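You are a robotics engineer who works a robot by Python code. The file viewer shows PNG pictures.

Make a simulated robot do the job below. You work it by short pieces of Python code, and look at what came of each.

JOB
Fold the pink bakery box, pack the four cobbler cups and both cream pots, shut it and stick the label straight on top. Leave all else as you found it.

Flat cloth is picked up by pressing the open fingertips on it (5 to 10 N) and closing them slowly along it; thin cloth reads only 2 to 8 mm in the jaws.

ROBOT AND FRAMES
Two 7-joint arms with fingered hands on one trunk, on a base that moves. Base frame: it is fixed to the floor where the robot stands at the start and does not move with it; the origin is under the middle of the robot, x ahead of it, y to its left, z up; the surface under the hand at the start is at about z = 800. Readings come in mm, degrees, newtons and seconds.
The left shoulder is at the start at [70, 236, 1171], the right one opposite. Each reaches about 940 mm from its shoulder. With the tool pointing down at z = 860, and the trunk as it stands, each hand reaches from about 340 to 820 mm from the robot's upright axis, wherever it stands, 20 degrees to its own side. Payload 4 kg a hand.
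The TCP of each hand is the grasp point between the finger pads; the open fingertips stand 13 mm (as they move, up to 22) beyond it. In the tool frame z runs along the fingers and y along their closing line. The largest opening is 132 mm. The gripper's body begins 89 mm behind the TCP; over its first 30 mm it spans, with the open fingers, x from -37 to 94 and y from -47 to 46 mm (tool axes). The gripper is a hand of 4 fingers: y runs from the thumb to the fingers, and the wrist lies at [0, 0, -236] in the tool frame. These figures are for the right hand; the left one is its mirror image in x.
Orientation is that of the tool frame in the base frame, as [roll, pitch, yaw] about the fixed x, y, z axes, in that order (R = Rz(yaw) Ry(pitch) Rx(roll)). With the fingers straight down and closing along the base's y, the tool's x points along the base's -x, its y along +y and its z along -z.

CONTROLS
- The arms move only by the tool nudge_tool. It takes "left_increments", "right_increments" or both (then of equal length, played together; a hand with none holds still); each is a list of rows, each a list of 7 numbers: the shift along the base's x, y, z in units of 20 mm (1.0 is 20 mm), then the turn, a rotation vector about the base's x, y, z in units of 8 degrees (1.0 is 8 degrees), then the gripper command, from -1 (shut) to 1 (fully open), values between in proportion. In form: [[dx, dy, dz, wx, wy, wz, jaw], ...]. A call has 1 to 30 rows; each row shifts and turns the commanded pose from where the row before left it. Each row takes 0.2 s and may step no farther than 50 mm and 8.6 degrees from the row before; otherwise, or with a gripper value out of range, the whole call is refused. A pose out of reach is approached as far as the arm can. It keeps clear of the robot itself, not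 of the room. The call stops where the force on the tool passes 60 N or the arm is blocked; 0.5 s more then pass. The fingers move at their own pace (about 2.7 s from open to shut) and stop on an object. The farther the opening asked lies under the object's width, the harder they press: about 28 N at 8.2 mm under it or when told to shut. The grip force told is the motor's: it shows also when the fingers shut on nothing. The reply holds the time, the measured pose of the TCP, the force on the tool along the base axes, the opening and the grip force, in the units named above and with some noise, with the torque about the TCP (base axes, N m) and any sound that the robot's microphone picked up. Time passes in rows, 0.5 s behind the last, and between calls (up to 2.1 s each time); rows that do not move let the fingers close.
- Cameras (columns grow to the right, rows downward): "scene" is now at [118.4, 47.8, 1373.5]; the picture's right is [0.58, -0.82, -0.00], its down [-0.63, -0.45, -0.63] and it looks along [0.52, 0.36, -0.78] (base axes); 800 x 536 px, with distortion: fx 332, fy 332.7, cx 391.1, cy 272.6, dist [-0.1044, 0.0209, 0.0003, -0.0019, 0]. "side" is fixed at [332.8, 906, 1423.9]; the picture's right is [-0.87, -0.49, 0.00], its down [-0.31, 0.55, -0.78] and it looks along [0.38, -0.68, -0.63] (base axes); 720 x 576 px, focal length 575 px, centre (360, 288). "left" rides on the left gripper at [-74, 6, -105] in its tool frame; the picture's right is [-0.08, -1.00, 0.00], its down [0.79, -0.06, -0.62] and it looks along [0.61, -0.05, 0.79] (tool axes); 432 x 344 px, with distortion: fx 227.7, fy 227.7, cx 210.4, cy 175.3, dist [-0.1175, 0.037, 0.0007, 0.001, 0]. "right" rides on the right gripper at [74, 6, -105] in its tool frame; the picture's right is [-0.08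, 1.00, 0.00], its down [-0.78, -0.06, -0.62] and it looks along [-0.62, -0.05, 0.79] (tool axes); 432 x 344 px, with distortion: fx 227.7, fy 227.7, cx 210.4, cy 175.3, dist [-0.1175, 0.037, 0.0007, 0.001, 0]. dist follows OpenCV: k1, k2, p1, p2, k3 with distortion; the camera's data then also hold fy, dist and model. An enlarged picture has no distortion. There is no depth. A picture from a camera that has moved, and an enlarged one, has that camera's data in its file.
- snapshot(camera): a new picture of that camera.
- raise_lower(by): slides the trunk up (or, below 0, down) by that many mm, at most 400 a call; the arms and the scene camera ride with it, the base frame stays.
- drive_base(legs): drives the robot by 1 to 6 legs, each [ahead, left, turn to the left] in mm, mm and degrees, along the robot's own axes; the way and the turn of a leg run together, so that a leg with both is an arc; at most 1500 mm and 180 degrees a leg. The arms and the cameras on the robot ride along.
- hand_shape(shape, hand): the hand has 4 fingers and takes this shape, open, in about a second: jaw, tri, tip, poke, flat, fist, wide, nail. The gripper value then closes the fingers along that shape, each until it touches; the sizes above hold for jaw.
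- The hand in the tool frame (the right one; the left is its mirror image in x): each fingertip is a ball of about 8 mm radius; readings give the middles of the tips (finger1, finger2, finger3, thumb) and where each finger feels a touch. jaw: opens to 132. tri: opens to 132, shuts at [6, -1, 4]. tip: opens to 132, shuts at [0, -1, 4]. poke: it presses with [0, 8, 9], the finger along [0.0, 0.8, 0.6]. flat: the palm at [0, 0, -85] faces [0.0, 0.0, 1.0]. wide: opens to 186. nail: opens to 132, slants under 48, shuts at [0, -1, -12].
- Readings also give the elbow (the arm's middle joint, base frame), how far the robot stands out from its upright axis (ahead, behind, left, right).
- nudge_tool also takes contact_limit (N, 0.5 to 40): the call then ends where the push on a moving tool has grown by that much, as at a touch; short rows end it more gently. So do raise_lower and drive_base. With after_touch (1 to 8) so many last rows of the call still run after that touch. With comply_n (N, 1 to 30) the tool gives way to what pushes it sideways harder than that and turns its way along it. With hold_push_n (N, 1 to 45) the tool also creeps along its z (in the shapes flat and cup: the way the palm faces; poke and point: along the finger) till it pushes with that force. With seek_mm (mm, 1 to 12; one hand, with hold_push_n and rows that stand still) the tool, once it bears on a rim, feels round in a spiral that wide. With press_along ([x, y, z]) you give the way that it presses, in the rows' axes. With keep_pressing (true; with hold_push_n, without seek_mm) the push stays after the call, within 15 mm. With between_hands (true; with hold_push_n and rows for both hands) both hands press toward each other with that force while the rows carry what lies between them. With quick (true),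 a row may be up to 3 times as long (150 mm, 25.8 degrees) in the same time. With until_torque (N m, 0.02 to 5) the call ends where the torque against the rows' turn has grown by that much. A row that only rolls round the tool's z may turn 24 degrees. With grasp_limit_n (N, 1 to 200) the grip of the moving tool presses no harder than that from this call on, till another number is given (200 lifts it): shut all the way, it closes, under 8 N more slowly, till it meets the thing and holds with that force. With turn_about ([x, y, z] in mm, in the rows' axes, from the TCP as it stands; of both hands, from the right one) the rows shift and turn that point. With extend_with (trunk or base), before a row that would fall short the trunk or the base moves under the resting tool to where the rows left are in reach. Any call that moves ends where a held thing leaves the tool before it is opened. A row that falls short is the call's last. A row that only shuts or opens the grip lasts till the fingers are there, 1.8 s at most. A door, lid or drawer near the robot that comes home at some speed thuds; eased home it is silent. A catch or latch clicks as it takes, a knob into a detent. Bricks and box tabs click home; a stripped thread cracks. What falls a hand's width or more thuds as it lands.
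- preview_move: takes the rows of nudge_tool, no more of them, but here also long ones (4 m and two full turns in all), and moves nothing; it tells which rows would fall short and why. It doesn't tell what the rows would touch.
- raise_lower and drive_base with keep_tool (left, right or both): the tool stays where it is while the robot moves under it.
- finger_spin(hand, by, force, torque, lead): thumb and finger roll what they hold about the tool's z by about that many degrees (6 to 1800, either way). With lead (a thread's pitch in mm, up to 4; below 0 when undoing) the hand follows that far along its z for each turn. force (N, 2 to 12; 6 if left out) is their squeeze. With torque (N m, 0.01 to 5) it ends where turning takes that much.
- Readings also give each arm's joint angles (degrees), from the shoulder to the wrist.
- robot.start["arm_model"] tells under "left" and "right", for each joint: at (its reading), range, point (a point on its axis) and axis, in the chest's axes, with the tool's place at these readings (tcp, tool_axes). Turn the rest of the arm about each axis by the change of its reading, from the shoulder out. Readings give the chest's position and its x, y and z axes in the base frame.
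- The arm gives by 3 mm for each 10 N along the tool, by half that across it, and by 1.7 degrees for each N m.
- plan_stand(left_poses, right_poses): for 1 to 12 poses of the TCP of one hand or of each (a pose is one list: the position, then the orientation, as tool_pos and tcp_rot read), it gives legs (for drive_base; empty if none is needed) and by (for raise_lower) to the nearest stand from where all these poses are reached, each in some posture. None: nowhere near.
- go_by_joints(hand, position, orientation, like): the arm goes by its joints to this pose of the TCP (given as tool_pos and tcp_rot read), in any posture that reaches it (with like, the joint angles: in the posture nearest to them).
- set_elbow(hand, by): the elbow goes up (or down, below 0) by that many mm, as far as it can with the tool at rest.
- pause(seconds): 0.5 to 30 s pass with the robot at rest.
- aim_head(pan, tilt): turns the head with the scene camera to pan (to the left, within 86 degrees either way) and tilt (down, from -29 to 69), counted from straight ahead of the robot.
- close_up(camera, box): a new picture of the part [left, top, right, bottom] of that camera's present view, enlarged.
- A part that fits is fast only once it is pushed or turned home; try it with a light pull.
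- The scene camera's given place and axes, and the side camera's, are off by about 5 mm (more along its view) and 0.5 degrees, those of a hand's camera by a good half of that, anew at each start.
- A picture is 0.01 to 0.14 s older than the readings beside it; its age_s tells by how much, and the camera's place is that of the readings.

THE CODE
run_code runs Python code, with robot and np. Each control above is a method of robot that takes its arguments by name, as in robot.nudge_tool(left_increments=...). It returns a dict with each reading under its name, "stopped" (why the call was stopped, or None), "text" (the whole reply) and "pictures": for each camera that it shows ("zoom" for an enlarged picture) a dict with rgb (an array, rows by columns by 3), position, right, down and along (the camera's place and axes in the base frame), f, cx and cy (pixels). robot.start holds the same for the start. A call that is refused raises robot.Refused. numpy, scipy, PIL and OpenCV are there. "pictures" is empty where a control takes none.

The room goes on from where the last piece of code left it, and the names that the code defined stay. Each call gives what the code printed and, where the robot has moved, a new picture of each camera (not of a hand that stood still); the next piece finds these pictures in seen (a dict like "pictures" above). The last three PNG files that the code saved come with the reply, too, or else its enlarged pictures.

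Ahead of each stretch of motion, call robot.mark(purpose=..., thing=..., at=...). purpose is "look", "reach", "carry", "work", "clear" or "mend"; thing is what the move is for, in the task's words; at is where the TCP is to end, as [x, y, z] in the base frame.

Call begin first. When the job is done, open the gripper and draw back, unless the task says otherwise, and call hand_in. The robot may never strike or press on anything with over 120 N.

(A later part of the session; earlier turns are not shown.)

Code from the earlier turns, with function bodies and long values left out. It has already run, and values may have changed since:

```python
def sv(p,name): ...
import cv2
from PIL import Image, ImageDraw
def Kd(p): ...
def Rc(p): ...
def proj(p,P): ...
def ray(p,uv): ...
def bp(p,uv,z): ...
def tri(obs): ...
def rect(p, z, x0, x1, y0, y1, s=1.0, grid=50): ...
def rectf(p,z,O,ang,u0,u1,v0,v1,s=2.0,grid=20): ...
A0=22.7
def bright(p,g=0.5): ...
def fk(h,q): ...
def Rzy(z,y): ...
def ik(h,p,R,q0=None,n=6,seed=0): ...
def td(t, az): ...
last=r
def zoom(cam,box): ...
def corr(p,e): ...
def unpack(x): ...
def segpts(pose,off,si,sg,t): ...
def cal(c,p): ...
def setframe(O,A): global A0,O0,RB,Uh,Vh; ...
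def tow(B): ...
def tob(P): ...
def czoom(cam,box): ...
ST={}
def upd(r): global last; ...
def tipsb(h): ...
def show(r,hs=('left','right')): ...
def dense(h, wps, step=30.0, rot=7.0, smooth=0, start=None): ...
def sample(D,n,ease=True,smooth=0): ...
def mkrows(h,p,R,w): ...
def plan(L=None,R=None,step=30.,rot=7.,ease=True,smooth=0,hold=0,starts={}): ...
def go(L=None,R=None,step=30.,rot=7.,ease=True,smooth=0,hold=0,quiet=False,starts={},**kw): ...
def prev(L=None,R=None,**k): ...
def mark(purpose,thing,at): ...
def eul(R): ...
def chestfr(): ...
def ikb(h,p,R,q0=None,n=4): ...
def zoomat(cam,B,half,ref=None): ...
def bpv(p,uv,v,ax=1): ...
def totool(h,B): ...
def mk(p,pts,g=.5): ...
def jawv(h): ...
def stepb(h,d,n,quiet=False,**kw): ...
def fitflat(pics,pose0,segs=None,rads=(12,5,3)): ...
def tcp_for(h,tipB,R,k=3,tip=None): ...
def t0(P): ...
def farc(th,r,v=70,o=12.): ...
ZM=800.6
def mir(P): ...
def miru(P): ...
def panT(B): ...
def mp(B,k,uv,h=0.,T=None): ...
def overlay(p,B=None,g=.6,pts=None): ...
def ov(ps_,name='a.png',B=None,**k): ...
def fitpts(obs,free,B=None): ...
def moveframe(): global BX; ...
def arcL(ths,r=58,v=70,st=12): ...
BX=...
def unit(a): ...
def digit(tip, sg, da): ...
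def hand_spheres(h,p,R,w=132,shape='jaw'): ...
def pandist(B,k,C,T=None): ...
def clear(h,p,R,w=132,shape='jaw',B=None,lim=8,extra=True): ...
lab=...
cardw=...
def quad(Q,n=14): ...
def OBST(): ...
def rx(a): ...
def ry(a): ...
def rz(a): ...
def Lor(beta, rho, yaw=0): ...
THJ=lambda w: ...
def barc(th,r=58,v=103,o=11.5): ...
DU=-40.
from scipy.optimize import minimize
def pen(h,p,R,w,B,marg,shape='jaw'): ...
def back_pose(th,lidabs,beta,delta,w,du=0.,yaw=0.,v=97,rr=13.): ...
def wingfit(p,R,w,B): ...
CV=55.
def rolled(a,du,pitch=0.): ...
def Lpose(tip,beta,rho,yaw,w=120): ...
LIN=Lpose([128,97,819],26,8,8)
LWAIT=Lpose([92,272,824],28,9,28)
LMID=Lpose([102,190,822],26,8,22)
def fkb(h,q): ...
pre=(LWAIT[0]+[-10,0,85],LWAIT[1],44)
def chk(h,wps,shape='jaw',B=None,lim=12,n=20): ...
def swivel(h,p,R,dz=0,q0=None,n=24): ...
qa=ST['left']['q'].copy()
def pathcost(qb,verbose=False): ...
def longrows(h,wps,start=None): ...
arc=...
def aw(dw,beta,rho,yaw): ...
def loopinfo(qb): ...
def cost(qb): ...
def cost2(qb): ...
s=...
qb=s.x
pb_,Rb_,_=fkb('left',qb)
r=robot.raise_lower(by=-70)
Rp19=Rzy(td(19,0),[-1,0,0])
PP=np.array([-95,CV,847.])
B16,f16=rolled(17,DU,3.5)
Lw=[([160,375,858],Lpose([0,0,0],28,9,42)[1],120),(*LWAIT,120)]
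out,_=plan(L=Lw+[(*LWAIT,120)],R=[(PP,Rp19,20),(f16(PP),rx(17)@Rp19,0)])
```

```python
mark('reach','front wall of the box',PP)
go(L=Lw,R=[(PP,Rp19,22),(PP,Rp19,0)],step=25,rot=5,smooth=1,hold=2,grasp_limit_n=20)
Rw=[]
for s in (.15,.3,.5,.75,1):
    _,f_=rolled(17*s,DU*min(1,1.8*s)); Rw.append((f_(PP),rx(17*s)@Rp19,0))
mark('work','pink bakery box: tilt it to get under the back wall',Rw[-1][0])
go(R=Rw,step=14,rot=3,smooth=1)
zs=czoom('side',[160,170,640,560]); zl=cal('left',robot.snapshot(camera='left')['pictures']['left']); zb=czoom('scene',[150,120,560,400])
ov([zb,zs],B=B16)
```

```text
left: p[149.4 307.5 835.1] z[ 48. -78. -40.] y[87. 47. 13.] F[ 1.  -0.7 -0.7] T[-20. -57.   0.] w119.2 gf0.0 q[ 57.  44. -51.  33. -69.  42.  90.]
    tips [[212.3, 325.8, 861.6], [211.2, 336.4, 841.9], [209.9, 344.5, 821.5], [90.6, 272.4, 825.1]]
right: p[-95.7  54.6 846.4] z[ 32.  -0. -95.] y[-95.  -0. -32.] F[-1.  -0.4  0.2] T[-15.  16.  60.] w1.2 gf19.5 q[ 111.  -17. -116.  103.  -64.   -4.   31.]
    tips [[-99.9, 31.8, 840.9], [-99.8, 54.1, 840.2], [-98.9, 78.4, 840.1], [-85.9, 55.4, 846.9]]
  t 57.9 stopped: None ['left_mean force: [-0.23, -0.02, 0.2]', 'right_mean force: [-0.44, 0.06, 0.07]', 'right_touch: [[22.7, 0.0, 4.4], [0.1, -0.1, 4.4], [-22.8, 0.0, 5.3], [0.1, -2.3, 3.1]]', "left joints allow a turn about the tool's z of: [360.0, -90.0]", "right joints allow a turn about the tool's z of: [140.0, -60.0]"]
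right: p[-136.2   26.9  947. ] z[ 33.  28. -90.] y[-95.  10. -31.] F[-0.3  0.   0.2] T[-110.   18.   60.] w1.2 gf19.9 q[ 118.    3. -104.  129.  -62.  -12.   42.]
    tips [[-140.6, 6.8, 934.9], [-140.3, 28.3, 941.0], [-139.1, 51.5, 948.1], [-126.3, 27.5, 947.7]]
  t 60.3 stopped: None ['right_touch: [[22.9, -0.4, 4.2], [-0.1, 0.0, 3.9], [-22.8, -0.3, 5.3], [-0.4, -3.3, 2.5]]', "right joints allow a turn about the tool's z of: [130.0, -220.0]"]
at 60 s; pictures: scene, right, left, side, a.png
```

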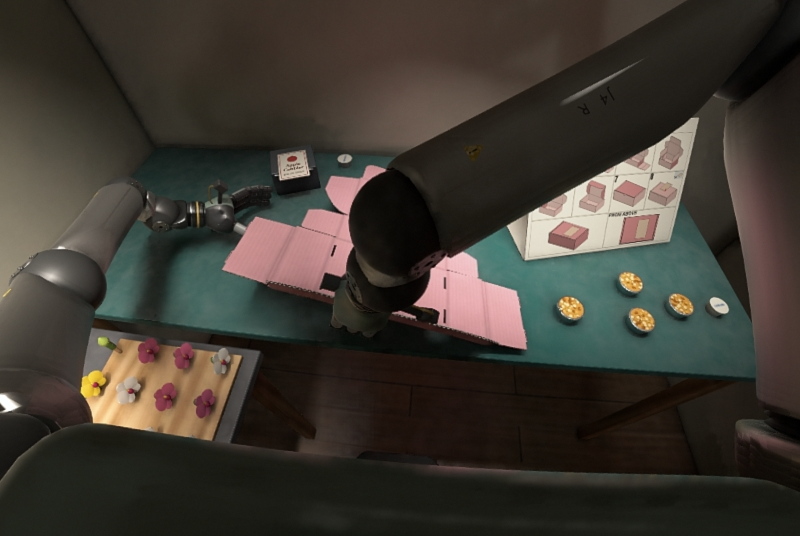

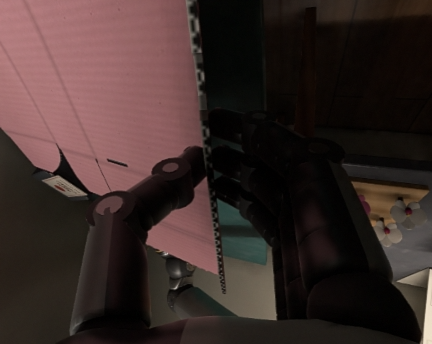

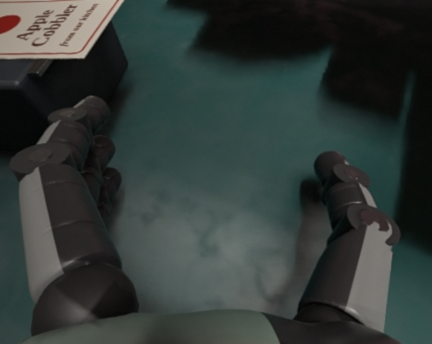

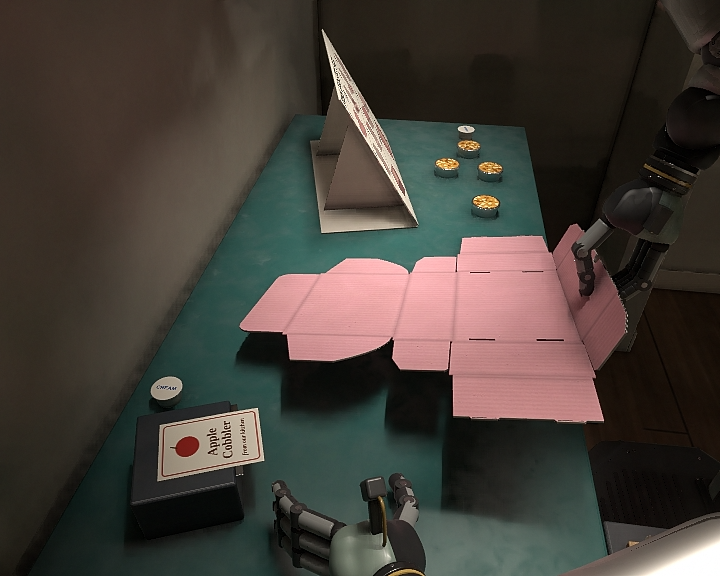

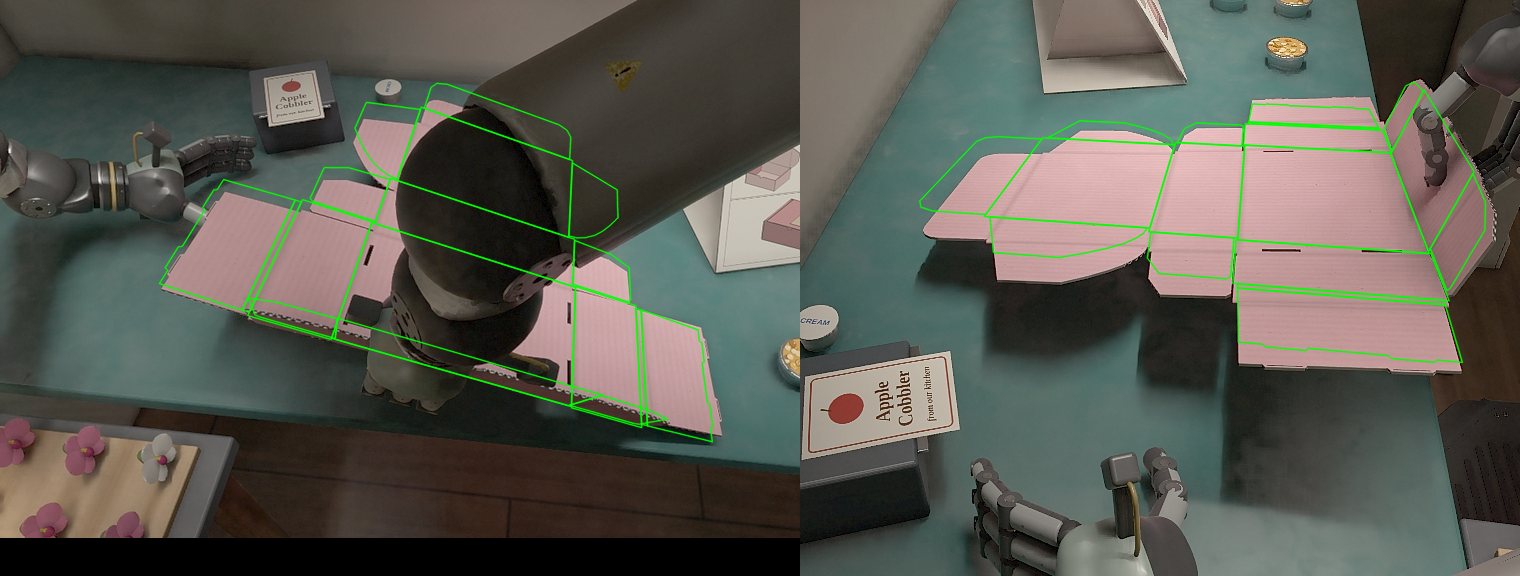

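```python
obs=[(zs,(439,363),'iL',(73.3,284,1.3)),(zs,(661,371),'iL',(-73.3,284,1.3)),(zs,(196,279),'wL',(281,180.7,1.3)),(zs,(361,294),'eBL',(139,194.6,1.3)),(zs,(451,100),'iR',(73.3,-284,1.3)),(zs,(571,98),'iR',(-73.3,-284,1.3)),(zs,(278,130),'wR',(281,-180.7,1.3)),(zs,(190,238),'lid',(311,111.6,1.3)),
(zb,(162,290),'iL',(-73.3,284,1.3)),(zb,(227,194),'iL',(73.3,284,1.3)),(zb,(722,435),'iR',(-73.3,-284,1.3)),(zb,(364,120),'wL',(281,180.7,1.3)),(zb,(705,325),'iR',(73.3,-284,1.3))]
Bt=fitpts(obs,['du','dv','dz','roll','pitch','yaw','back','oL','oR'],B=B16)
ov([zb,zs],B=Bt)
print(mp(Bt,'wL',[(224,180.7),(281,180.7)]),mp(Bt,'lid',[(170,100),(311,111)]),mp(Bt,'eBL',[(139,194.6),(86,194)]))
for n_,P_ in (('mid',LMID),('in',LIN)): print(n_,clear('left',*P_,120,B=Bt,lim=20))
```

```text
{'du': -40.8, 'dv': -13.8, 'dz': 76.5, 'roll': 15.0, 'pitch': 7.1, 'yaw': 1.2, 'back': 1.2, 'oL': 0.8, 'oR': 1.6} res [0.3 0.2 1.  0.7 0.6 3.6 2.4 3.1 1.6 1.7 0.6 0.9 5.3]
[[183.8 164.9 898.6]
 [240.5 165.8 892.8]] [[129.2  86.  883.5]
 [269.6  98.9 871.8]] [[ 99.4 177.  910.9]
 [ 46.7 175.6 916.3]]
mid ['table:f+23d 11', 'label:f-23d 26']
in ['lid:f-23d 6o', 'tuck:f-23d 8o', 'wL:f-23p -4o', 'table:f+23d 10']
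at 60 s; pictures: a.png
```

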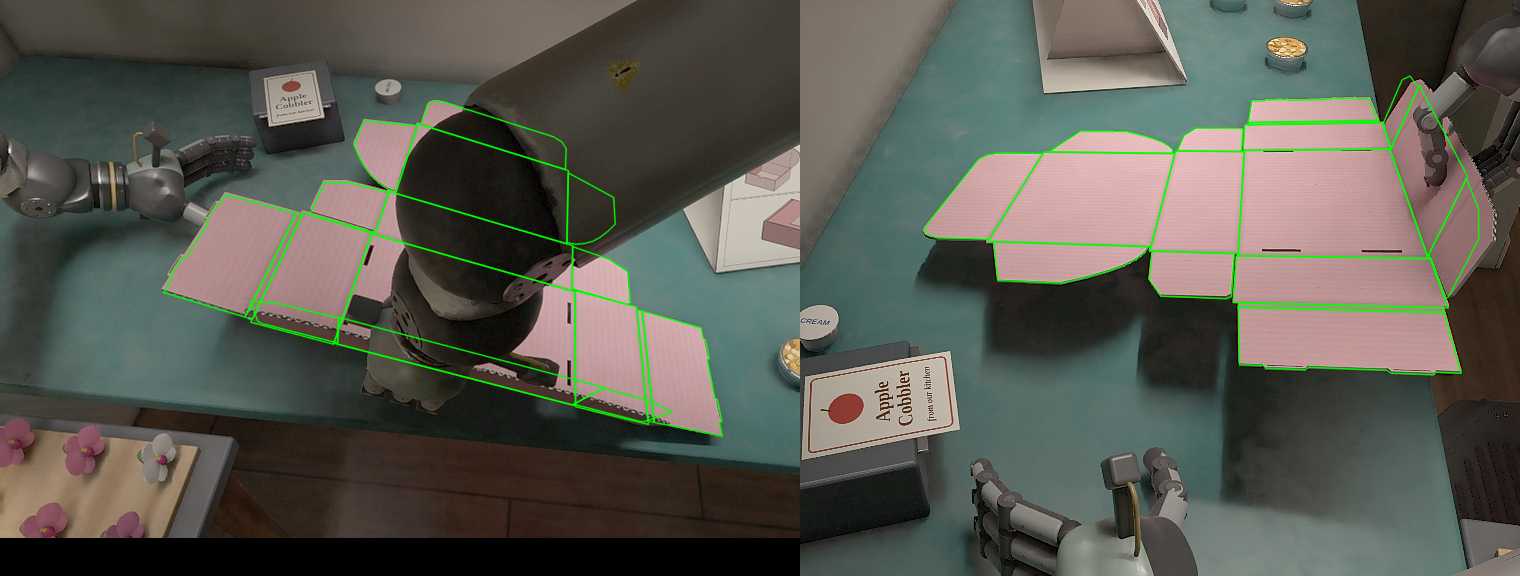

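```python
mark('reach','back wall of the box',LIN[0])
go(L=[(*LMID,120),(*LIN,120)],step=22,rot=5,smooth=1)
Rw=[]
for s in (.7,.4,.15,0):
    _,f_=rolled(17*s,DU); Rw.append((f_(PP)+[0,0,1.5*(1-s)],rx(17*s)@Rp19,0))
mark('carry','pink bakery box: set it down',Rw[-1][0])
go(R=Rw,step=16,rot=3,smooth=1); show(last,['left'])
zs=czoom('side',[200,170,640,520]); zb=czoom('scene',[150,120,560,400])
sv(zs,'a.png'); sv(zb,'b.png')
```

```text
left: p[195.3 109.3 832.3] z[ 19. -89. -41.] y[98. 14. 14.] F[ 0.5 -0.6  0.1] T[-13. -38. -10.] w119.2 gf0.1 q[ 72.  21. -94.  20. -48.  67. 106.]
    tips [[261.7, 102.7, 860.1], [263.3, 115.0, 839.6], [265.0, 123.4, 819.3], [127.3, 97.5, 821.2]]
  t 63.5 stopped: None ['right_touch: [[23.0, -0.1, 4.3], [0.4, 0.2, 4.0], [-23.4, 0.2, 5.0], [0.5, -2.7, 2.8]]', "left joints allow a turn about the tool's z of: [360.0, -70.0]"]
right: p[-134.2   52.   847.9] z[ 32.   0. -95.] y[-95.  -0. -32.] F[-0.5 -0.2  0.3] T[-13. -38. -90.] w0.4 gf19.9 q[ 110.  -19. -114.  108.  -67.   -6.   38.]
    tips [[-140.2, 27.9, 840.1], [-138.4, 51.5, 841.7], [-136.6, 74.7, 841.2], [-125.3, 52.2, 848.2]]
  t 65.6 stopped: None ['left_touch: [[-31.7, 55.4, -52.9], -, -, -]', 'right_touch: [[23.9, 3.5, 4.5], [0.1, 1.4, 2.7], [-23.0, -0.2, 3.0], [-1.8, -3.2, 3.5]]', "right joints allow a turn about the tool's z of: [140.0, -40.0]"]
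left: p[195.5 109.6 832.1] z[ 18. -89. -41.] y[98. 14. 14.] F[ 0.3 -0.5 -0.8] T[-34.  54.  30.] w120.3 gf0.0 q[ 72.  21. -94.  20. -47.  68. 106.]
    tips [[262.7, 104.9, 860.8], [263.5, 115.1, 839.3], [265.2, 123.5, 819.0], [127.4, 98.0, 821.1]]
  t 65.6 stopped: None ['left_touch: [[-31.7, 55.4, -52.9], -, -, -]', 'right_touch: [[23.9, 3.5, 4.5], [0.1, 1.4, 2.7], [-23.0, -0.2, 3.0], [-1.8, -3.2, 3.5]]', "right joints allow a turn about the tool's z of: [140.0, -40.0]"]
at 66 s; pictures: scene, right, left, side, a.png, b.png
```

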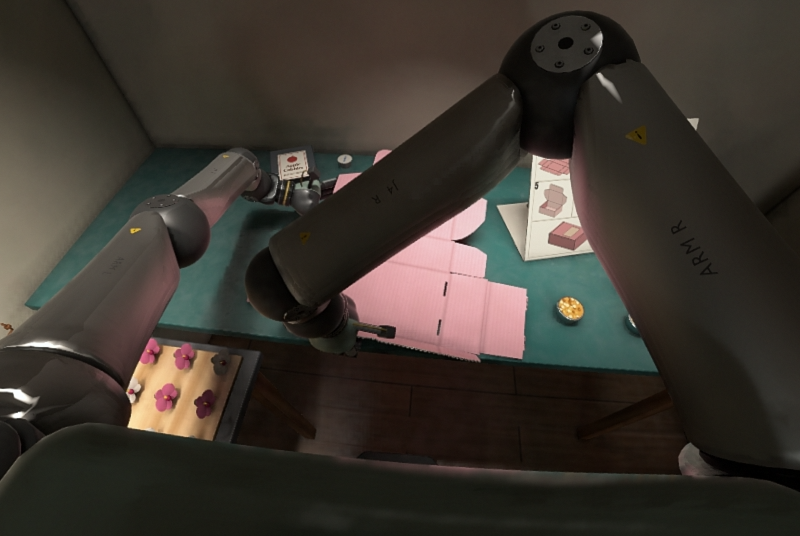

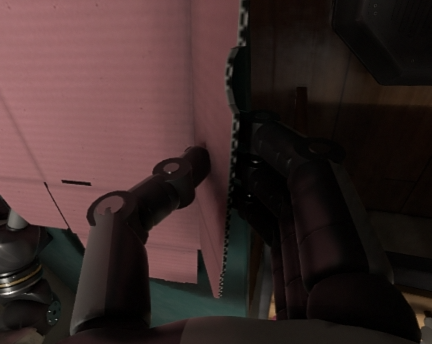

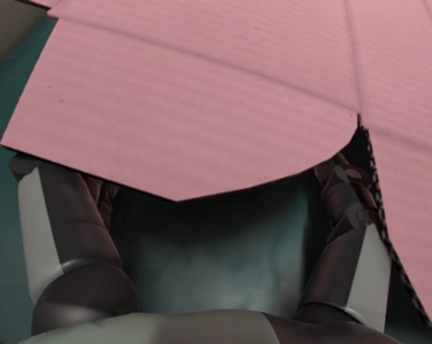

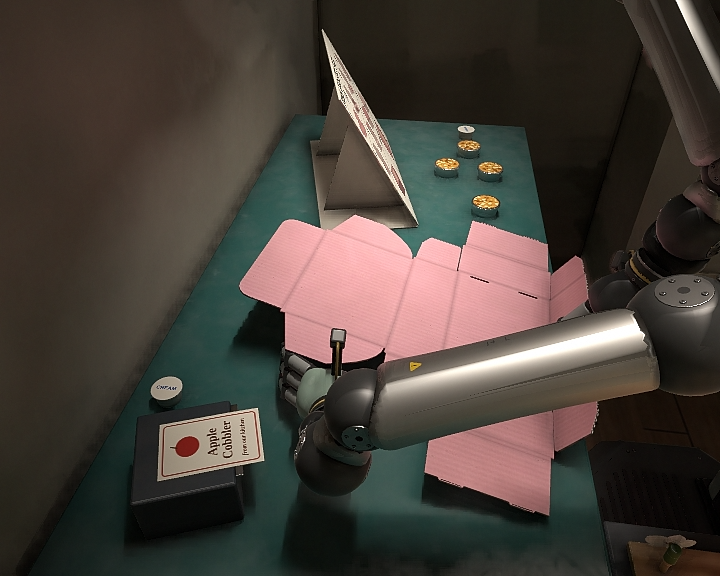

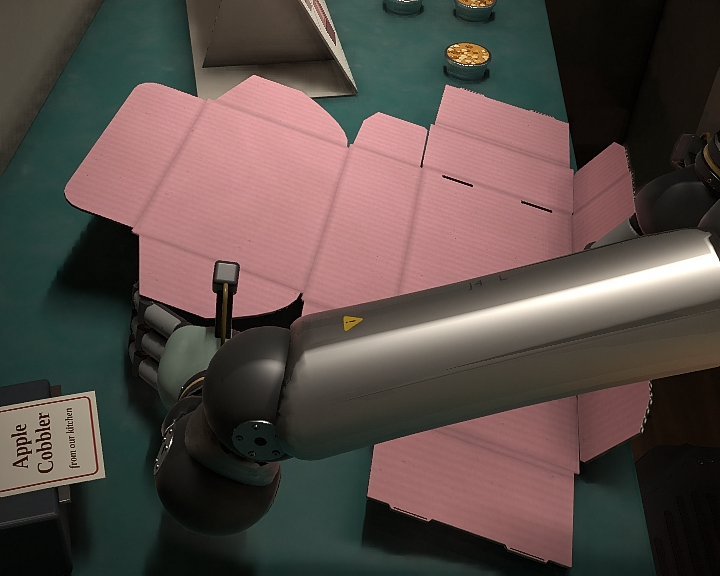

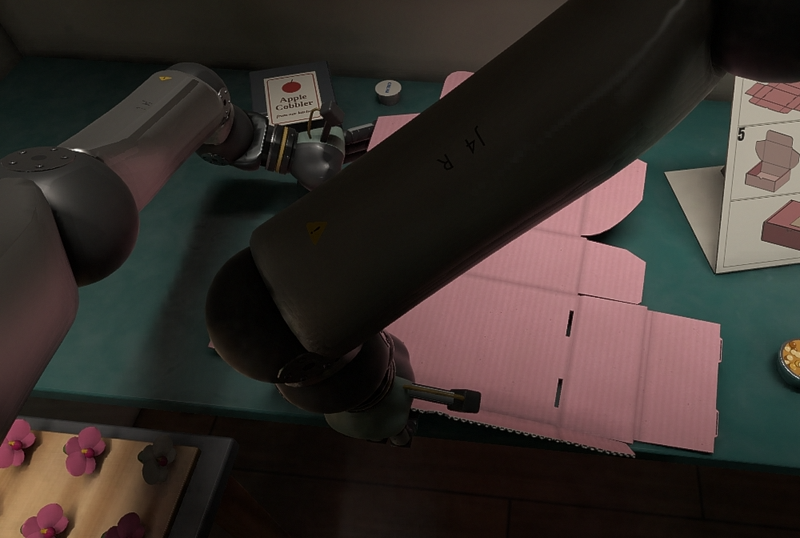

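```python
obs=[(zs,(368,496),'iL',(73.3,284,1.3)),(zs,(572,566),'iL',(-73.3,284,1.3)),(zs,(139,293),'wL',(281,180.7,1.3)),(zs,(446,86),'iR',(73.3,-284,1.3)),(zs,(569,122),'iR',(-73.3,-284,1.3)),(zs,(254,75),'wR',(281,-180.7,1.3)),(zs,(131,230),'lid',(311,111.6,1.3)),(zs,(379,112),'eBR',(139,-194.6,1.3)),(zs,(616,142),'eFR',(-139,-194.6)),
(zb,(713,452),'iR',(-73.3,-284,1.3)),(zb,(720,324),'iR',(73.3,-284,1.3)),(zb,(646,162),'wR',(281,-180.7,1.3)),(zb,(634,457),'eFR',(-139,-194.6))]
Bt=fitpts(obs,['du','dv','dz','roll','pitch','yaw','back','front','wL'],B=dict(BX,du=-40,pitch=-12,dz=15,yaw=-4))
ov([zb,zs],B=Bt)
print(mp(Bt,'base',[(-79,-123),(-79,123),(79,123),(79,-123)]))
```

```text
{'du': -35.0, 'dv': -7.5, 'dz': 24.7, 'roll': 1.5, 'pitch': -11.2, 'yaw': -4.7, 'back': 1.1, 'front': 63.2, 'wL': 4.9} res [0.9 0.  0.1 1.4 2.5 1.9 2.2 4.3 4.8 0.9 1.6 0.3 0.9]
[[-121.8 -123.7  806.8]
 [-102.7  121.5  813.1]
 [  51.8  108.6  843.8]
 [  32.7 -136.5  837.5]]
at 66 s; pictures: a.png
```

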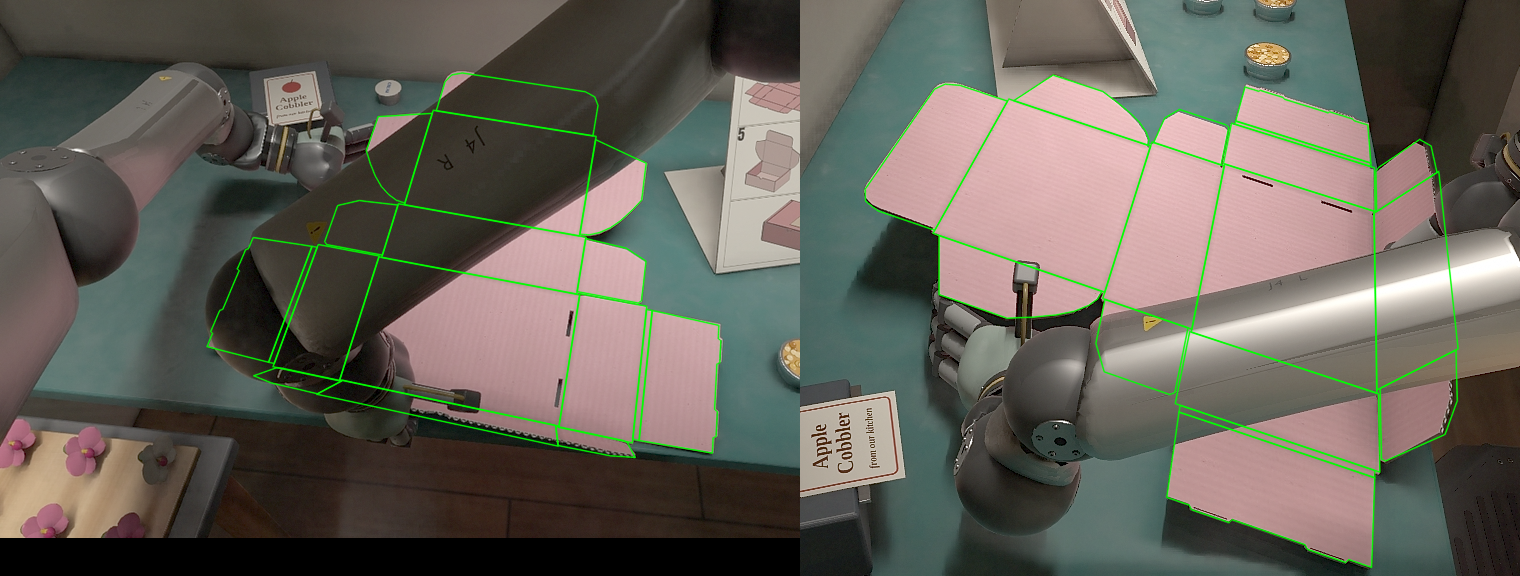

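```python
pr=ST['right']['p']; Rh=rz(-4.7)@Rzy(td(-2,0),[-1,0,0])
Rw=[(pr+[0,0,-7],Rp19,0,5),([-128,52,846],rz(-2)@Rzy(td(12,0),[-1,0,0]),45),([-100,54,846],Rh,100),([-100,54,819],Rh,100,10)]
mark('work','pink bakery box: hold its base down',[-100,54,815])
go(R=Rw,step=15,rot=4,smooth=1)
r=robot.nudge_tool(right_increments=[[0,0,0,0,0,0,jawv('right')]]*6,hold_push_n=22,keep_pressing=True); show(r)
zs=czoom('side',[200,170,640,520]); zb=czoom('scene',[150,120,560,400])
sv(zs,'a.png'); sv(zb,'b.png')
```

```text
right: p[-100.4   54.7  820.1] z[  -2.   -0. -100.] y[-100.    8.    2.] F[-2.8 -1.3  6.3] T[ -78. -397.  -80.] w93.2 gf0.2 q[ 102.  -11. -116.   91.  -61.   13.   20.]
    tips [[-159.5, 36.6, 816.3], [-157.1, 58.9, 815.7], [-154.7, 82.5, 815.2], [-37.1, 49.5, 817.5]]
  t 69.2 stopped: None ['left_touch: [[-31.3, 63.4, -23.5], -, -, [-11.1, -63.0, -49.7]]', 'right_touch: [-, -, -, [2.3, -72.0, 10.1]]', "right joints allow a turn about the tool's z of: [160.0, -120.0]"]
left: p[195.5 109.6 830.9] z[ 19. -89. -41.] y[98. 14. 15.] F[-0.1  1.3 -5.4] T[ -13. -186.    0.] w119.5 gf0.1 q[ 72.  21. -94.  20. -47.  68. 106.]
    tips [[260.9, 105.8, 860.2], [263.4, 115.3, 838.6], [265.2, 123.7, 818.3], [129.6, 97.1, 819.7]]
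right: p[-96.1  54.4 814.8] z[   2.   -0. -100.] y[-100.    9.   -2.] F[ 4.1 -3.1 20.9] T[ -231. -1627.  -240.] w101.4 gf0.1 q[ 102.  -12. -117.   91.  -61.   10.   21.]
    tips [[-155.3, 36.9, 807.8], [-153.5, 58.8, 807.9], [-151.2, 82.1, 807.0], [-29.5, 48.3, 812.9]]
  t 71.0 stopped: None ['left_mean force: [0.06, 1.07, -4.37]', 'left_touch: [[-28.4, 67.0, -14.0], -, -, [-8.5, -71.9, 3.3]]', 'right_mean force: [-0.12, -1.85, 17.08]', 'right_still pressing with: 22', 'right_touch: [-, -, -, [1.6, -73.6, 10.7]]', "right joints allow a turn about the tool's z of: [160.0, -120.0]"]
at 71 s; pictures: scene, right, side, a.png, b.png
```

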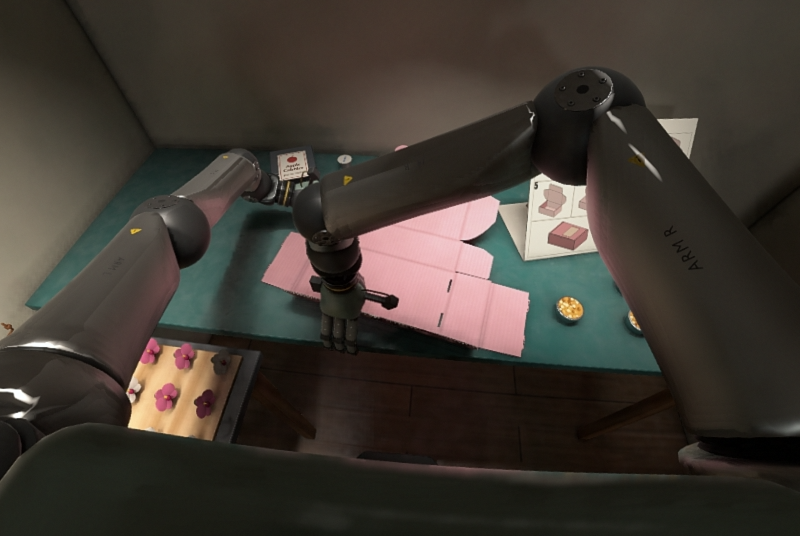

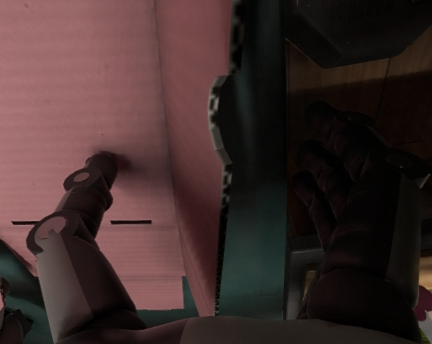

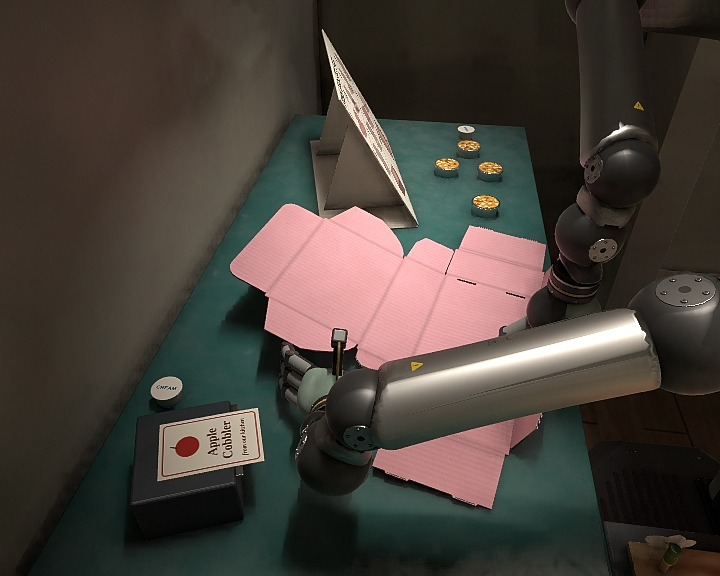

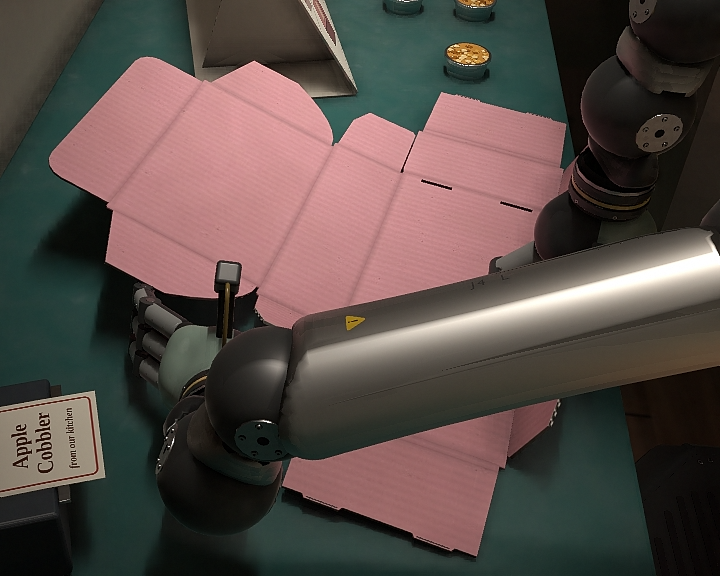

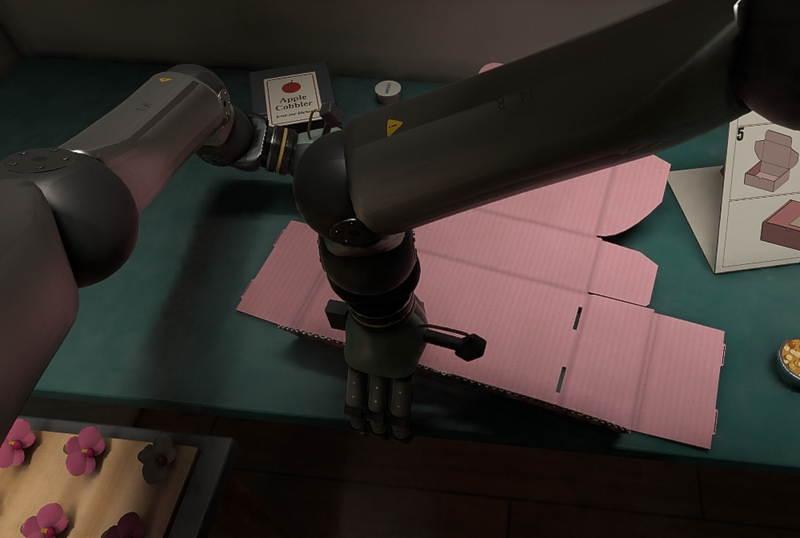

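```python
obs=[(zs,(282,485),'iL',(73.3,284,1.3)),(zs,(477,556),'iL',(-73.3,284,1.3)),(zs,(106,261),'wL',(281,180.7,1.3)),(zs,(442,92),'iR',(73.3,-284,1.3)),(zs,(565,123),'iR',(-73.3,-284,1.3)),(zs,(254,61),'wR',(281,-180.7,1.3)),(zs,(107,206),'lid',(311,111.6,1.3)),(zs,(371,113),'eBR',(139,-194.6,1.3)),(zs,(506,469),'oL',(-80.3,201.3,1.3)),(zs,(333,145),'back',(157,-119.5,1.3)),(zs,(204,80),'lid',(311,-111.6,1.3)),(zs,(257,291),'back',(157,119.5,1.3)),
(zb,(709,448),'iR',(-73.3,-284,1.3)),(zb,(725,330),'iR',(73.3,-284,1.3)),(zb,(669,164),'wR',(281,-180.7,1.3)),(zb,(236,310),'iL',(-73.3,284,1.3)),(zb,(291,221),'iL',(73.3,284,1.3)),(zb,(657,265),'eBR',(139,-194.6,1.3))]
Bt=fitpts(obs,['du','dv','dz','roll','pitch','yaw','back','lid','wL'],B=dict(BX,du=-10,pitch=-2,dz=2,yaw=-11,back=10))
ov([zb,zs],B=Bt)
print(mp(Bt,'base',[(-79,-123),(-79,123),(79,123),(79,-123)]))
T=panT(Bt)
for h in ('left','right'):
    for k in ('base','lid'): print(h,k,((tipsb(h)-T[k][1])@T[k][0]).round(0).tolist())
```

```text
{'du': -2.6, 'dv': -17.0, 'dz': 8.1, 'roll': -0.3, 'pitch': -4.2, 'yaw': -10.4, 'back': 7.1, 'lid': 9.3, 'wL': 12.8} res [0.8 0.6 0.2 2.  0.8 1.8 0.8 2.9 2.4 1.5 0.9 3.7 1.7 1.3 1.4 1.  1.  0.8]
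[[-102.4 -123.8  803.5]
 [ -57.8  118.2  802.3]
 [  97.1   89.7  813.9]
 [  52.6 -152.2  815.2]]
left base [[240.0, 168.0, 35.0], [239.0, 178.0, 13.0], [238.0, 187.0, -7.0], [110.0, 136.0, 4.0]]
left lid [[244.0, 168.0, 0.0], [238.0, 178.0, -20.0], [231.0, 187.0, -39.0], [111.0, 136.0, 7.0]]
right base [[-160.0, 25.0, 11.0], [-162.0, 47.0, 11.0], [-164.0, 71.0, 11.0], [-38.0, 59.0, 7.0]]
right lid [[-146.0, 25.0, 91.0], [-148.0, 47.0, 91.0], [-150.0, 71.0, 91.0], [-30.0, 59.0, 53.0]]
at 71 s; pictures: a.png
```

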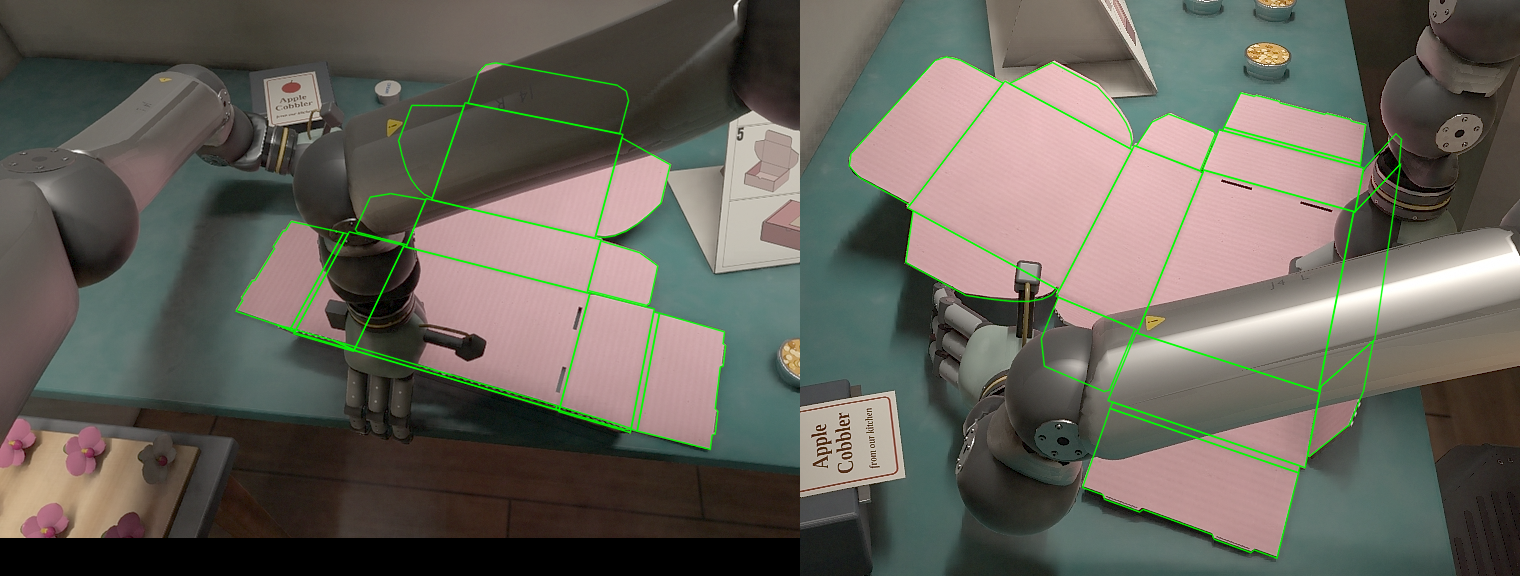

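```python
BX.update({k:Bt[k] for k in ('du','dv','dz','pitch','yaw','back','lid','wL')}); moveframe()
print(A0,'robot',tob(np.r_[last['robot x, y, heading'][:2],0]),last['robot x, y, heading'])
show(last)
def ikat(h,p,R,leg,dz=0,q0=None):
    c,A=chestfr(); x,y,hd=last['robot x, y, heading']; a=np.radians(hd+leg[2]/2); d=np.array([[np.cos(a),-np.sin(a)],[np.sin(a),np.cos(a)]])@leg[:2]
    c=c+np.r_[d,dz]; A=rz(leg[2])@A
    e,q=ik(h,A.T@(tow(p)-c),A.T@RB@R,ST[h]['q'] if q0 is None else q0,1); return round(e,1),q.round(0).tolist()
BF=dict(BX,dz=0,pitch=0)
def back_pose(th,lidabs,beta,delta,w,yaw=0.,v=95,rr=15.):
    B=dict(BF,back=th,lid=lidabs-th)
    tl=np.radians(lidabs); t=np.radians(th); root=np.array([79+78*np.cos(t),v,ZM+78*np.sin(t)])
    d=np.array([np.cos(tl),0,np.sin(tl)]); n=np.array([np.sin(tl),0,-np.cos(tl)])
    tip=root+rr*d+(11.35+14.6*np.tan(np.radians(beta))*.9)*n
    R=ry(-(lidabs-delta))@rz(yaw)@Rzy([0,-np.cos(np.radians(beta)),-np.sin(np.radians(beta))],[1,0,0])
    return tip-R@THJ(w),R,B
for leg in ([60,0,-13],[90,0,-13],[90,20,-13],[120,10,-13]):
    print(leg,'R',ikat('right',ST['right']['p'],ST['right']['R'],leg),'Lnow',ikat('left',ST['left']['p'],ST['left']['R'],leg))
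    for a in [(23,22,24,13,120,8),(45,45,22,15,120,5),(140,110,18,18,120,0)]:
        p,R,B=back_pose(*a); print('    ',p,ikat('left',p,R,leg),clear('left',p,R,120,B=dict(B,wL=25,eBL=0),lim=4))
```

```text
9.247353609684252 robot [-495.5 -158.6    0. ] [31.5, 15.0, 22.6]
left: p[172.  160.3 830.9] z[ 35. -84. -41.] y[94. 31. 15.] F[-0.3  1.3 -5.4] T[  20. -186.    0.] w119.5 gf0.1 q[ 72.  21. -94.  20. -47.  68. 106.]
    tips [[237.0, 168.4, 860.2], [237.7, 178.2, 838.6], [238.0, 186.8, 818.3], [109.5, 136.2, 819.7]]
right: p[-104.9   53.3  814.8] z[   2.    0. -100.] y[-100.   -9.   -2.] F[ 4.6 -2.3 20.9] T[   67. -1642.  -240.] w101.4 gf0.1 q[ 102.  -12. -117.   91.  -61.   10.   21.]
    tips [[-160.0, 25.4, 807.8], [-162.1, 47.3, 807.9], [-164.1, 70.7, 807.0], [-38.3, 59.4, 812.9]]
  t 71.0 stopped: None ['left_mean force: [0.06, 1.07, -4.37]', 'left_touch: [[-28.4, 67.0, -14.0], -, -, [-8.5, -71.9, 3.3]]', 'right_mean force: [-0.12, -1.85, 17.08]', 'right_still pressing with: 22', 'right_touch: [-, -, -, [1.6, -73.6, 10.7]]', "right joints allow a turn about the tool's z of: [160.0, -120.0]"]
[60, 0, -13] R (np.float64(0.0), [85.0, -23.0, -99.0, 83.0, -82.0, -5.0, 11.0]) Lnow (np.float64(0.0), [36.0, 52.0, -32.0, 63.0, -68.0, 32.0, 96.0])
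     [238.9 108.4 833.1] (np.float64(0.0), [69.0, 40.0, -90.0, 39.0, -44.0, 66.0, 107.0]) ['lid:tht -3o', 'wL:thp -4o', 'label:wrist 3']
     [215.9 104.8 890.6] (np.float64(0.0), [54.0, 47.0, -52.0, 53.0, -66.0, 47.0, 75.0]) ['lid:tht -2o', 'wL:tht -2o']
     [ 25.1  98.8 940.1] (np.float64(0.0), [12.0, 81.0, -50.0, 105.0, 10.0, 54.0, 58.0]) ['lid:tht -1o', 'wL:tht -1o']
[90, 0, -13] R (np.float64(1.6), [83.0, -23.0, -98.0, 88.0, -84.0, -7.0, 16.0]) Lnow (np.float64(0.0), [27.0, 56.0, -28.0, 74.0, -62.0, 33.0, 102.0])
     [238.9 108.4 833.1] (np.float64(0.0), [62.0, 45.0, -76.0, 49.0, -55.0, 56.0, 100.0]) ['lid:tht -3o', 'wL:thp -4o', 'label:wrist 3']
     [215.9 104.8 890.6] (np.float64(0.0), [49.0, 55.0, -56.0, 69.0, -50.0, 48.0, 89.0]) ['lid:tht -2o', 'wL:tht -2o']
     [ 25.1  98.8 940.1] (np.float64(0.0), [10.0, 86.0, -54.0, 110.0, 17.0, 53.0, 58.0]) ['lid:tht -1o', 'wL:tht -1o']
[90, 20, -13] R (np.float64(0.0), [97.0, -23.0, -108.0, 95.0, -69.0, 3.0, 23.0]) Lnow (np.float64(0.0), [27.0, 56.0, -29.0, 77.0, -60.0, 31.0, 105.0])
     [238.9 108.4 833.1] (np.float64(0.0), [59.0, 41.0, -62.0, 44.0, -68.0, 47.0, 89.0]) ['lid:tht -3o', 'wL:thp -4o', 'label:wrist 3']
     [215.9 104.8 890.6] (np.float64(0.0), [44.0, 50.0, -41.0, 68.0, -62.0, 40.0, 82.0]) ['lid:tht -2o', 'wL:tht -2o']
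     [ 25.1  98.8 940.1] (np.float64(0.0), [11.0, 84.0, -53.0, 112.0, 14.0, 50.0, 56.0]) ['lid:tht -1o', 'wL:tht -1o']
[120, 10, -13] R (np.float64(0.5), [84.0, -23.0, -99.0, 94.0, -84.0, -7.0, 22.0]) Lnow (np.float64(0.0), [18.0, 58.0, -22.0, 83.0, -58.0, 31.0, 106.0])
     [238.9 108.4 833.1] (np.float64(0.0), [51.0, 47.0, -54.0, 57.0, -66.0, 43.0, 94.0]) ['lid:tht -3o', 'wL:thp -4o', 'label:wrist 3']
     [215.9 104.8 890.6] (np.float64(0.0), [40.0, 58.0, -47.0, 79.0, -49.0, 44.0, 92.0]) ['lid:tht -2o', 'wL:tht -2o']
     [ 25.1  98.8 940.1] (np.float64(0.0), [8.0, 89.0, -57.0, 115.0, 21.0, 51.0, 56.0]) ['lid:tht -1o', 'wL:tht -1o']
at 71 s; pictures: none, as the robot has not moved
```

```python
print('label',tob(lab).round(0).tolist(),'card',tob(cardw).round(0).tolist())
for leg in ([90,0,0],[85,10,-5],[100,10,-5]):
    print(leg,'R',ikat('right',ST['right']['p'],ST['right']['R'],leg),'Lnow',ikat('left',ST['left']['p'],ST['left']['R'],leg))
    for a in [(24,24,27,14,120,14),(45,45,22,15,120,8),(140,110,18,18,120,0)]:
        p,R,B=back_pose(*a); print('    ',p,ikat('left',p,R,leg),clear('left',p,R,120,B=dict(B,wL=25,eBL=0),lim=4))
zl=cal('left',robot.snapshot(camera='left')['pictures']['left']); zz=czoom('left',[230,40,432,260])
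Image.fromarray(np.hstack([cv2.resize(overlay(zl,dict(BX,eBL=45)),None,fx=2,fy=2),cv2.resize(bright(zz),None,fx=2,fy=2)])).save('a.png')
```

```text
label [[311.0, 356.0, 875.0], [278.0, 414.0, 868.0], [175.0, 356.0, 873.0], [218.0, 292.0, 872.0]] card [[173.0, -271.0, 800.0], [363.0, -648.0, 800.0], [492.0, -575.0, 1063.0], [303.0, -201.0, 1063.0]]
[90, 0, 0] R (np.float64(0.0), [101.0, -13.0, -112.0, 104.0, -64.0, 3.0, 34.0]) Lnow (np.float64(0.0), [57.0, 45.0, -70.0, 66.0, -47.0, 41.0, 111.0])
     [237.  115.4 835.4] (np.float64(0.0), [68.0, 29.0, -82.0, 44.0, -49.0, 51.0, 107.0]) ['back:tht 4o', 'lid:tht -4o', 'wL:thp -7o', 'label:wrist 17']
     [215.4 108.4 890.3] (np.float64(0.0), [61.0, 34.0, -65.0, 54.0, -57.0, 48.0, 83.0]) ['lid:tht -3o', 'wL:tht -3o']
     [ 25.1  98.8 940.1] (np.float64(0.0), [14.0, 53.0, -24.0, 101.0, -49.0, 46.0, 31.0]) ['lid:tht -1o', 'wL:tht -1o']
[85, 10, -5] R (np.float64(0.0), [100.0, -17.0, -111.0, 100.0, -65.0, 4.0, 29.0]) Lnow (np.float64(0.0), [51.0, 51.0, -64.0, 71.0, -46.0, 40.0, 112.0])
     [237.  115.4 835.4] (np.float64(0.0), [64.0, 37.0, -76.0, 52.0, -48.0, 47.0, 108.0]) ['back:tht 4o', 'lid:tht -4o', 'wL:thp -7o', 'label:wrist 17']
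     [215.4 108.4 890.3] (np.float64(0.0), [59.0, 44.0, -68.0, 64.0, -43.0, 49.0, 94.0]) ['lid:tht -3o', 'wL:tht -3o']
     [ 25.1  98.8 940.1] (np.float64(0.0), [4.0, 55.0, -14.0, 104.0, -46.0, 46.0, 33.0]) ['lid:tht -1o', 'wL:tht -1o']
[100, 10, -5] R (np.float64(0.0), [100.0, -17.0, -111.0, 102.0, -65.0, 3.0, 32.0]) Lnow (np.float64(0.0), [48.0, 53.0, -61.0, 75.0, -46.0, 38.0, 113.0])
     [237.  115.4 835.4] (np.float64(0.0), [61.0, 40.0, -73.0, 58.0, -47.0, 44.0, 109.0]) ['back:tht 4o', 'lid:tht -4o', 'wL:thp -7o', 'label:wrist 17']
     [215.4 108.4 890.3] (np.float64(0.0), [53.0, 44.0, -58.0, 67.0, -51.0, 44.0, 89.0]) ['lid:tht -3o', 'wL:tht -3o']
     [ 25.1  98.8 940.1] (np.float64(0.0), [-0.0, 57.0, -12.0, 107.0, -44.0, 46.0, 33.0]) ['lid:tht -1o', 'wL:tht -1o']
Traceback (most recent call last):
  File "code56", line 8, in <module>
    Image.fromarray(np.hstack([cv2.resize(overlay(zl,dict(BX,eBL=45)),None,fx=2,fy=2),cv2.resize(bright(zz),None,fx=2,fy=2)])).save('a.png')
                    ~~~~~~~~~^^^^^^^^^^^^^^^^^^^^^^^^^^^^^^^^^^^^^^^^^^^^^^^^^^^^^^^^^^^^^^^^^^^^^^^^^^^^^^^^^^^^^^^^^^^^^^^^
ValueError: all the input array dimensions except for the concatenation axis must match exactly, but along dimension 0, the array at index 0 has size 688 and the array at index 1 has size 686
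at 71 s; pictures: 165_zoom.png
```

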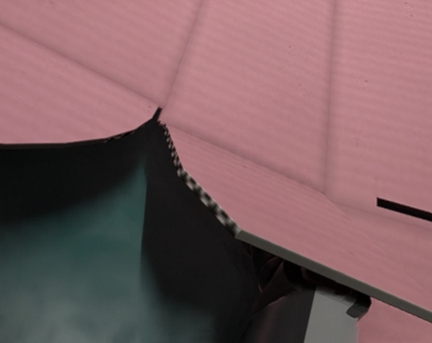

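```python
mark('mend','back wall of the box: come into reach after the blank slid',ST['left']['p'])
r=robot.drive_base(legs=[[82,8,-5]],keep_tool='both'); show(r); print(r['robot x, y, heading'])
zs=czoom('side',[200,170,640,520]); zb=czoom('scene',[150,120,600,420])
ov([zb,zs],B=dict(BX,eBL=45))
```

```text
left: p[171.5 159.1 832.2] z[ 34. -84. -42.] y[94. 31. 15.] F[ 1.6  3.  -5.9] T[ 127. -213. -130.] w120.4 gf0.1 q[ 44.  46. -43.  66. -65.  30. 100.]
    tips [[237.7, 165.1, 859.6], [237.4, 176.4, 839.9], [237.7, 185.1, 819.7], [108.7, 135.6, 820.9]]
right: p[-104.6   52.1  816.7] z[   2.    1. -100.] y[-100.   -9.   -2.] F[ 0.2 -2.2 23. ] T[  129. -1571.  -140.] w99.7 gf0.0 q[ 101.  -17. -112.  101.  -64.    5.   30.]
    tips [[-159.8, 24.5, 809.8], [-161.9, 46.4, 810.0], [-163.7, 69.7, 809.2], [-43.0, 58.0, 814.4]]
  t 73.9 stopped: None ['left_touch: [[-28.4, 66.1, -6.5], -, -, [-6.8, -74.9, 9.1]]', 'right_still pressing with: 22', 'right_touch: [-, -, -, [-1.0, -68.7, 13.3]]']
[105.8, 51.2, 17.6]
at 74 s; pictures: scene, side, a.png
```

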